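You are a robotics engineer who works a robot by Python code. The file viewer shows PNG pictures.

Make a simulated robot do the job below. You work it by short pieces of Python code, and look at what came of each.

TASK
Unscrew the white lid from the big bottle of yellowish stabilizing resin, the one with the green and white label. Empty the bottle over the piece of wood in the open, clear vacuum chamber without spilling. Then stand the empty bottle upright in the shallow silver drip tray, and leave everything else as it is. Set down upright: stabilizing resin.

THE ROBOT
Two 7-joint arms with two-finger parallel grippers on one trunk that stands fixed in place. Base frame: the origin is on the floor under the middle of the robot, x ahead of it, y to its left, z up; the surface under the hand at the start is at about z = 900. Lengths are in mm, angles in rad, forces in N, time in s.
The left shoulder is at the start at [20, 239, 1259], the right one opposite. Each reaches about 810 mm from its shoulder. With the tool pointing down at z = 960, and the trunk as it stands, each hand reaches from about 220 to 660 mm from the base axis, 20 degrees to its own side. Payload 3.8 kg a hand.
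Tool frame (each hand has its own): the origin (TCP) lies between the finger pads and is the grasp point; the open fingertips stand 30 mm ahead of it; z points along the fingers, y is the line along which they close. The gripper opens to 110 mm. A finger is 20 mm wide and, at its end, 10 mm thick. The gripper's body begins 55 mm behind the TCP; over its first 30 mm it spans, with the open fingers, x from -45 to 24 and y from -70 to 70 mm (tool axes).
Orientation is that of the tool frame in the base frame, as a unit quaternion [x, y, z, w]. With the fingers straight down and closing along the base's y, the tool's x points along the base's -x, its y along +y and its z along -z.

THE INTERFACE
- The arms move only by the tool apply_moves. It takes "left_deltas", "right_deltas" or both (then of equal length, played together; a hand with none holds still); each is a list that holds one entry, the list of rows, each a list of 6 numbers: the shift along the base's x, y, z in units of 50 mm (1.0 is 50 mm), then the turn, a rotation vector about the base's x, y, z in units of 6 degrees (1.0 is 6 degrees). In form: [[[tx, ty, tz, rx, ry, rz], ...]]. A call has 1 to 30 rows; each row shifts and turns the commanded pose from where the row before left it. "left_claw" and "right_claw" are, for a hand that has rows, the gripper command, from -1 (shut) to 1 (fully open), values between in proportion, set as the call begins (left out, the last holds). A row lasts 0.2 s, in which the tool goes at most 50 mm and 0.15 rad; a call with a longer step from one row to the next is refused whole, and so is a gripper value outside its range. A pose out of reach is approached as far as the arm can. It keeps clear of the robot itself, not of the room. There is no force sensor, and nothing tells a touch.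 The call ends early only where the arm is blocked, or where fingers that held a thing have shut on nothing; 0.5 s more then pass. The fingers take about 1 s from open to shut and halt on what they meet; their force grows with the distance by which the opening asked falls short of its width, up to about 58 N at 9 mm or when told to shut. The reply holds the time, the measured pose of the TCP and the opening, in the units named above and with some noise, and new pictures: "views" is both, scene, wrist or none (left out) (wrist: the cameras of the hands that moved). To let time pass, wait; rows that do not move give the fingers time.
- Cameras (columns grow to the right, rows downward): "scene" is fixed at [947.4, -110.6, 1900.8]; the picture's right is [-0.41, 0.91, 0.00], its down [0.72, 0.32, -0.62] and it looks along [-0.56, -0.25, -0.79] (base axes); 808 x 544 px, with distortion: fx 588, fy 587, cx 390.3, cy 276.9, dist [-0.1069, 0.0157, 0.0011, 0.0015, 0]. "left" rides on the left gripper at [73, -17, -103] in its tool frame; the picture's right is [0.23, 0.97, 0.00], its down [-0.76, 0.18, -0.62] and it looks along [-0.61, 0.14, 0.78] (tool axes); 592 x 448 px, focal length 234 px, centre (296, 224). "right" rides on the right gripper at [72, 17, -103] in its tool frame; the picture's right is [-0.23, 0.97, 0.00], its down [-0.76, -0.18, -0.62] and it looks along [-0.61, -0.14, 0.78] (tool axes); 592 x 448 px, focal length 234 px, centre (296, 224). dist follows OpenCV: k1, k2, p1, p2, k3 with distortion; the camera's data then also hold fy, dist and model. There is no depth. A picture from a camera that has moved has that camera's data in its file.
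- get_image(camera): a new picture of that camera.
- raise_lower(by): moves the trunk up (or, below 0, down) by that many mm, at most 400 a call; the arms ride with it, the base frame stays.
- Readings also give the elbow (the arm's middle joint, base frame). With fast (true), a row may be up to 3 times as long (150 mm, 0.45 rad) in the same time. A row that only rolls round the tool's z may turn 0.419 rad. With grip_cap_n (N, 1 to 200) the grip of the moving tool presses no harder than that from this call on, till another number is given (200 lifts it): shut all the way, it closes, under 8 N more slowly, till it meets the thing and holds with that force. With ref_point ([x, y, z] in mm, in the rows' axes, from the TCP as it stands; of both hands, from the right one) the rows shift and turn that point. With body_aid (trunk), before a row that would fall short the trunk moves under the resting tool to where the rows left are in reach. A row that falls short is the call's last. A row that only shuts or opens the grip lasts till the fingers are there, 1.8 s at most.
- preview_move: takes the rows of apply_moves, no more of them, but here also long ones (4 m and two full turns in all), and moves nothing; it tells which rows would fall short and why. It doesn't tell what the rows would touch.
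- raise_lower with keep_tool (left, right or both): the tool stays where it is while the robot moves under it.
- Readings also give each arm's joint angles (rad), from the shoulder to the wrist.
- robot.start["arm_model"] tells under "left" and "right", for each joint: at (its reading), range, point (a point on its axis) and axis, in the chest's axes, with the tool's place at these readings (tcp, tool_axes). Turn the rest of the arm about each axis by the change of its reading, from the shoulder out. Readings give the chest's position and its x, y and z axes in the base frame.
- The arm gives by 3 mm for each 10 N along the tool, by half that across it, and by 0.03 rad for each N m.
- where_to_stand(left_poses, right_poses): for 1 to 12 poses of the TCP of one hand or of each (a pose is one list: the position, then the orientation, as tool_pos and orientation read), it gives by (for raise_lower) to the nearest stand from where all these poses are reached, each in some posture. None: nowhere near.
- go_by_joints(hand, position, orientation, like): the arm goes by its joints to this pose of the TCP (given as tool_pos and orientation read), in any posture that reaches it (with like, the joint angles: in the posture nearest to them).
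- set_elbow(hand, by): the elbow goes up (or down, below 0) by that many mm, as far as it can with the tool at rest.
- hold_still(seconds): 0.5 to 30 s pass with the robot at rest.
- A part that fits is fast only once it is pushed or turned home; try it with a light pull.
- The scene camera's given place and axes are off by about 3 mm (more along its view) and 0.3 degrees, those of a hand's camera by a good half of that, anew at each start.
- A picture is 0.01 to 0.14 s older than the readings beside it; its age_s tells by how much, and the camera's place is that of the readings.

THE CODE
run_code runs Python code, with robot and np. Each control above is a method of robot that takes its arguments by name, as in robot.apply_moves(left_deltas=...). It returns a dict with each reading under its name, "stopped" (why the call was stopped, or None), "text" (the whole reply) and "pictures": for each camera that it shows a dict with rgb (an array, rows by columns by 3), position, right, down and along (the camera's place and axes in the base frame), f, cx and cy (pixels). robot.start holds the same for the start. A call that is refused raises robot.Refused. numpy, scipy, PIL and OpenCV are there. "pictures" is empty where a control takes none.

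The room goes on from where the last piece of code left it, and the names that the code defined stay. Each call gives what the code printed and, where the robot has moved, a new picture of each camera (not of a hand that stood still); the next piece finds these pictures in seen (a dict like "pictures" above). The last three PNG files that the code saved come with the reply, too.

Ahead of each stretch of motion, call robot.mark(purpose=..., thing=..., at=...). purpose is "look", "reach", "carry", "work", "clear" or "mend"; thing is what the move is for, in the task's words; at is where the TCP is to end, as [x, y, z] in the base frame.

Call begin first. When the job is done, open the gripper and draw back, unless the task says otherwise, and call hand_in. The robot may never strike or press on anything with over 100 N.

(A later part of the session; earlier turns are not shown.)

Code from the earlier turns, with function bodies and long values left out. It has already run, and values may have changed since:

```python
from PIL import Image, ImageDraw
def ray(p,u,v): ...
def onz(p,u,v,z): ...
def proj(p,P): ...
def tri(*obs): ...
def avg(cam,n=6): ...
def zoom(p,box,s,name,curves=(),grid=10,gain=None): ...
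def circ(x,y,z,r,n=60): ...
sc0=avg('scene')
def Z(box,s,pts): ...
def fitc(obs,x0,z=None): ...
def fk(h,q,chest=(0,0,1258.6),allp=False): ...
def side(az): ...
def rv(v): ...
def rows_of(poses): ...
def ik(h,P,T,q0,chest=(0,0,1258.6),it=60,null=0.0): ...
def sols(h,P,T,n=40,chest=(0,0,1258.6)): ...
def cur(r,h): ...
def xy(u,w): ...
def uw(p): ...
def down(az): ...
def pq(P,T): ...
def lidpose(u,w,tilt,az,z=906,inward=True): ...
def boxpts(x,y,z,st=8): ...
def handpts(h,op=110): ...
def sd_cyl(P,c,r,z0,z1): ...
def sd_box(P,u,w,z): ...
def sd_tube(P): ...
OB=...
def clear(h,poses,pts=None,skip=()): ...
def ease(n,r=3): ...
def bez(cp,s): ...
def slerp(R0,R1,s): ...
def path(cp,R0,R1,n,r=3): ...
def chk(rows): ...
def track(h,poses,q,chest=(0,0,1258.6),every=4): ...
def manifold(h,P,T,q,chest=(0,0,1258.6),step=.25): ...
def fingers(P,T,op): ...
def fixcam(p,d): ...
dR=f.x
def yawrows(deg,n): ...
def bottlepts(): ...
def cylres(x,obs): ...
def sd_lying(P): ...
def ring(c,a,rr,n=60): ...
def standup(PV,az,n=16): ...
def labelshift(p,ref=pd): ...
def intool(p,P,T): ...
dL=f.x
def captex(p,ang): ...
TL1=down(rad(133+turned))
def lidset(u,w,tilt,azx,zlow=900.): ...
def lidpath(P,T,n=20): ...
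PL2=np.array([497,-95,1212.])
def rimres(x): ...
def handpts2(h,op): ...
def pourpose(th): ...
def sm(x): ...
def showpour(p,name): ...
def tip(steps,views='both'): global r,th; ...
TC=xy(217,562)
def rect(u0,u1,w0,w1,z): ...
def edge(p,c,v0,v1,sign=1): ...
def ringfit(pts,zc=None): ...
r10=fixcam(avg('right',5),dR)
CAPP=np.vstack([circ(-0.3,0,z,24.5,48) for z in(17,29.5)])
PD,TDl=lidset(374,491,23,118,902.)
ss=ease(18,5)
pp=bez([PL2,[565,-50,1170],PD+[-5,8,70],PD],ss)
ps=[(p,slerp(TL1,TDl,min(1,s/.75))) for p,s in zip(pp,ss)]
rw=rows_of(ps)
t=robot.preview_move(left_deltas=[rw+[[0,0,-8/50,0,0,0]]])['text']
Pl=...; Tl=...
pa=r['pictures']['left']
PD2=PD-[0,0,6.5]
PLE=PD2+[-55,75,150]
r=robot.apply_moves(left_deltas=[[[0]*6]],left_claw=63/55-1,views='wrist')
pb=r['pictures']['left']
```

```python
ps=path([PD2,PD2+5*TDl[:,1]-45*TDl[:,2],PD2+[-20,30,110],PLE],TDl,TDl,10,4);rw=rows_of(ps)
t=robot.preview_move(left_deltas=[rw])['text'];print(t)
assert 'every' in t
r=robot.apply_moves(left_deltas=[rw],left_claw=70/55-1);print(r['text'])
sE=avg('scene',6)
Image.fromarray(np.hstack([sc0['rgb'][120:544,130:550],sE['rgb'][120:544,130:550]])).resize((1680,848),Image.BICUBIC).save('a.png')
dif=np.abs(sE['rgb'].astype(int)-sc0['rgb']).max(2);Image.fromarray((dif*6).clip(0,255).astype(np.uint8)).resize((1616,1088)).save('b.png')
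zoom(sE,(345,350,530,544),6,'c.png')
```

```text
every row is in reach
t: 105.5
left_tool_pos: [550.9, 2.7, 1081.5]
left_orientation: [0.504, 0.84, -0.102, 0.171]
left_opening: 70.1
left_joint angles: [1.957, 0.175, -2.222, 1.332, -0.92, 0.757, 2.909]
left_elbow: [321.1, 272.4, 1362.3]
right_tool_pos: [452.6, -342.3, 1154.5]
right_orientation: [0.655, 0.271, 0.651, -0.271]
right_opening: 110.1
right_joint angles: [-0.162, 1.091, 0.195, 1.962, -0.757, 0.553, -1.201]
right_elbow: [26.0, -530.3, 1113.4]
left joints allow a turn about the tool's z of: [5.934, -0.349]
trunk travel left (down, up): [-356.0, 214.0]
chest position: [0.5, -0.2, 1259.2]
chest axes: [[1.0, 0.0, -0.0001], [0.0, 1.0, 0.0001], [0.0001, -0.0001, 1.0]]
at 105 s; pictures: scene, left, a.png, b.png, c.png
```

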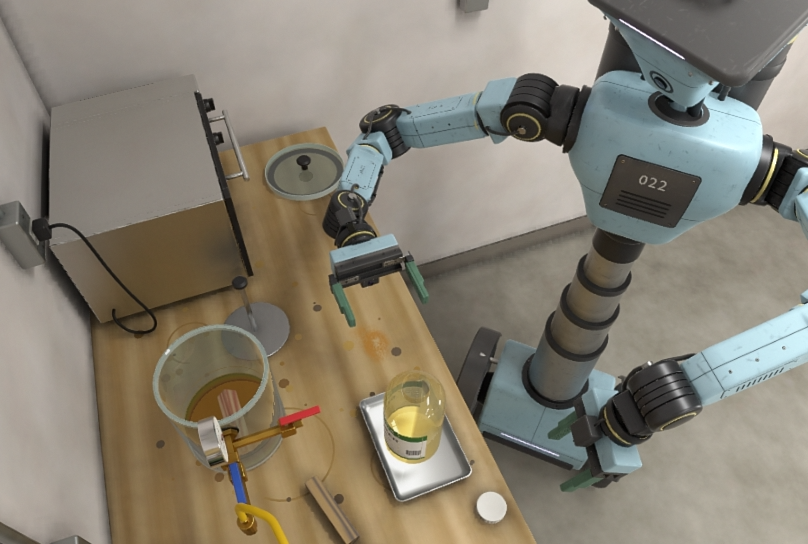

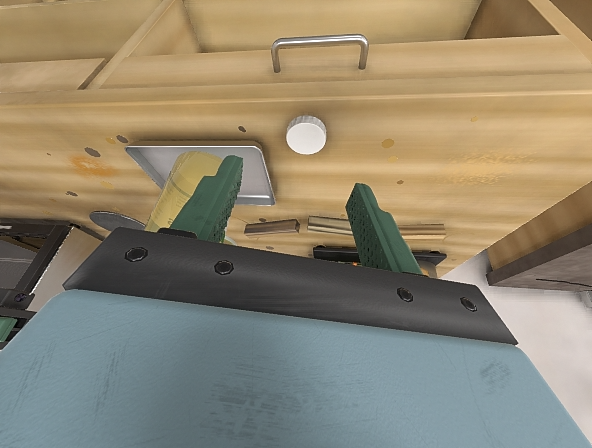

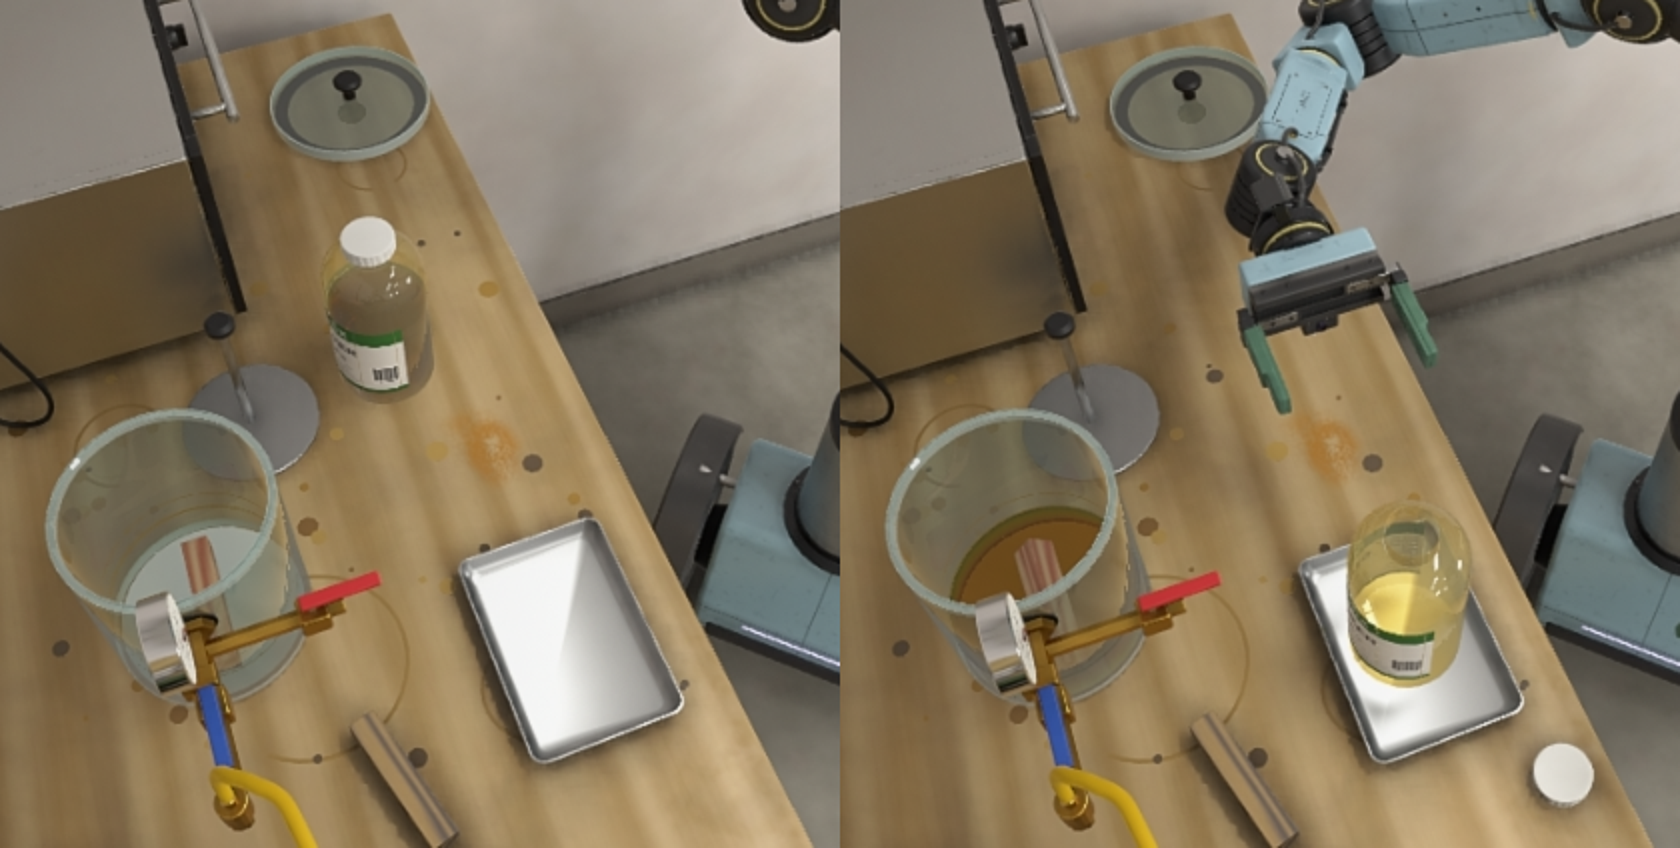

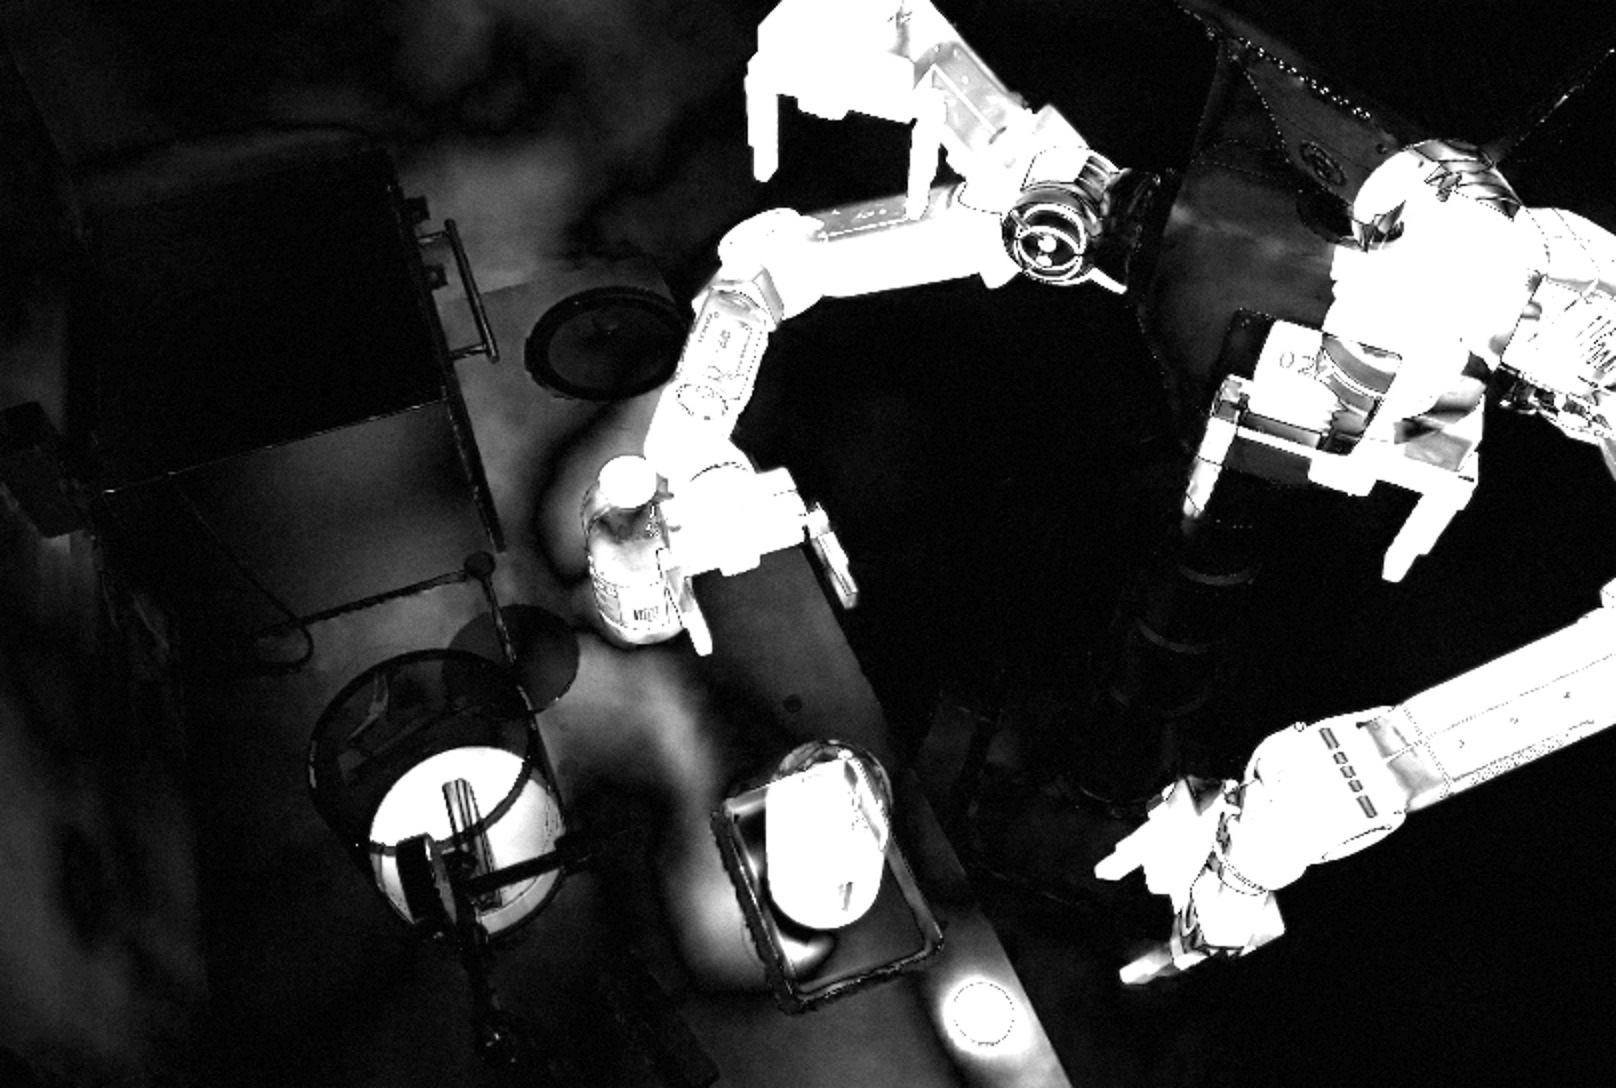

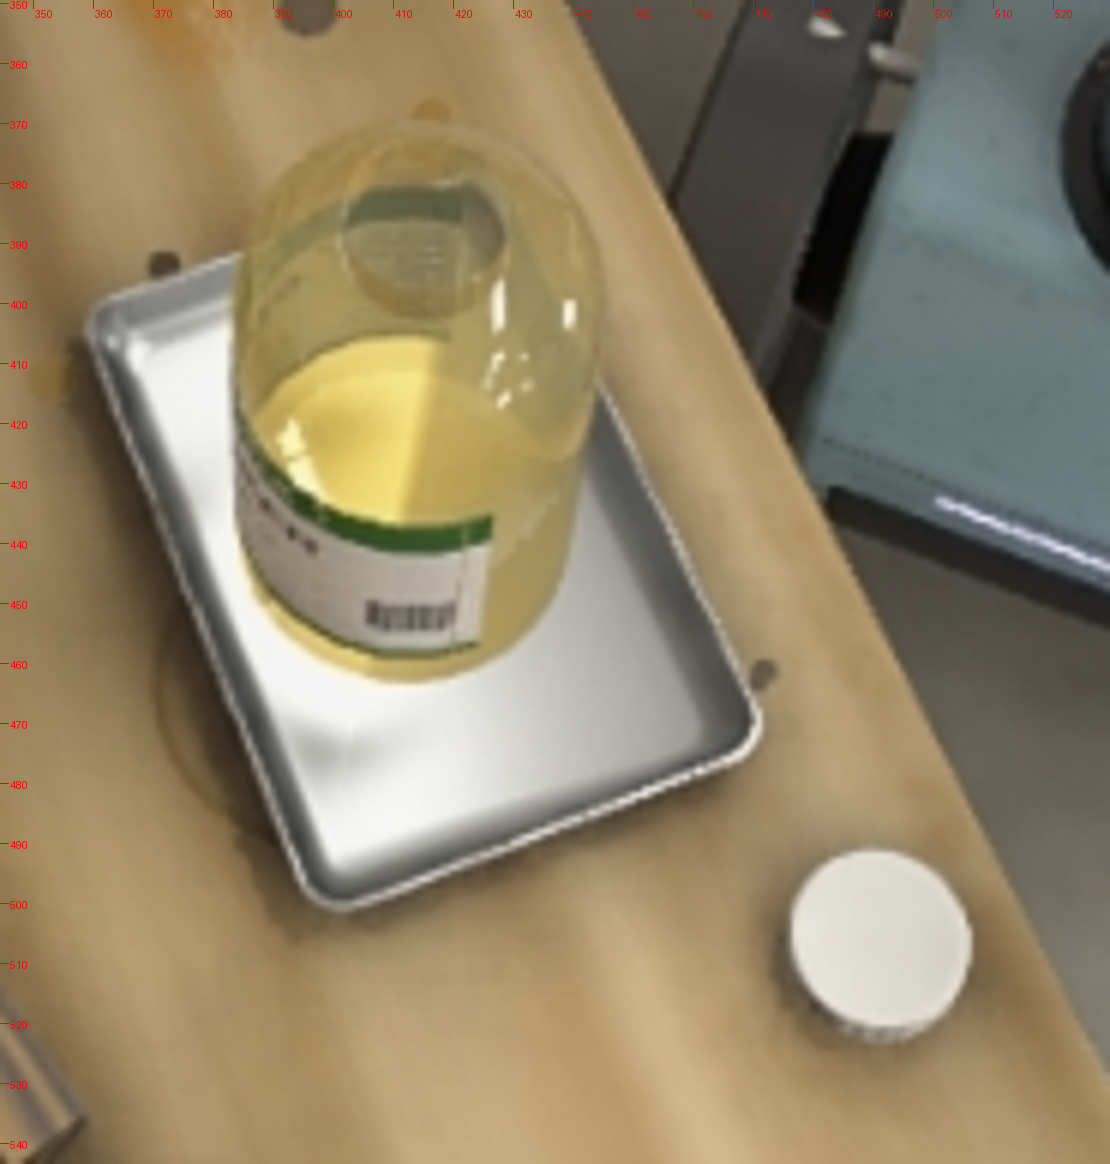

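Request:
hand_in()

```text
Handed in.
```

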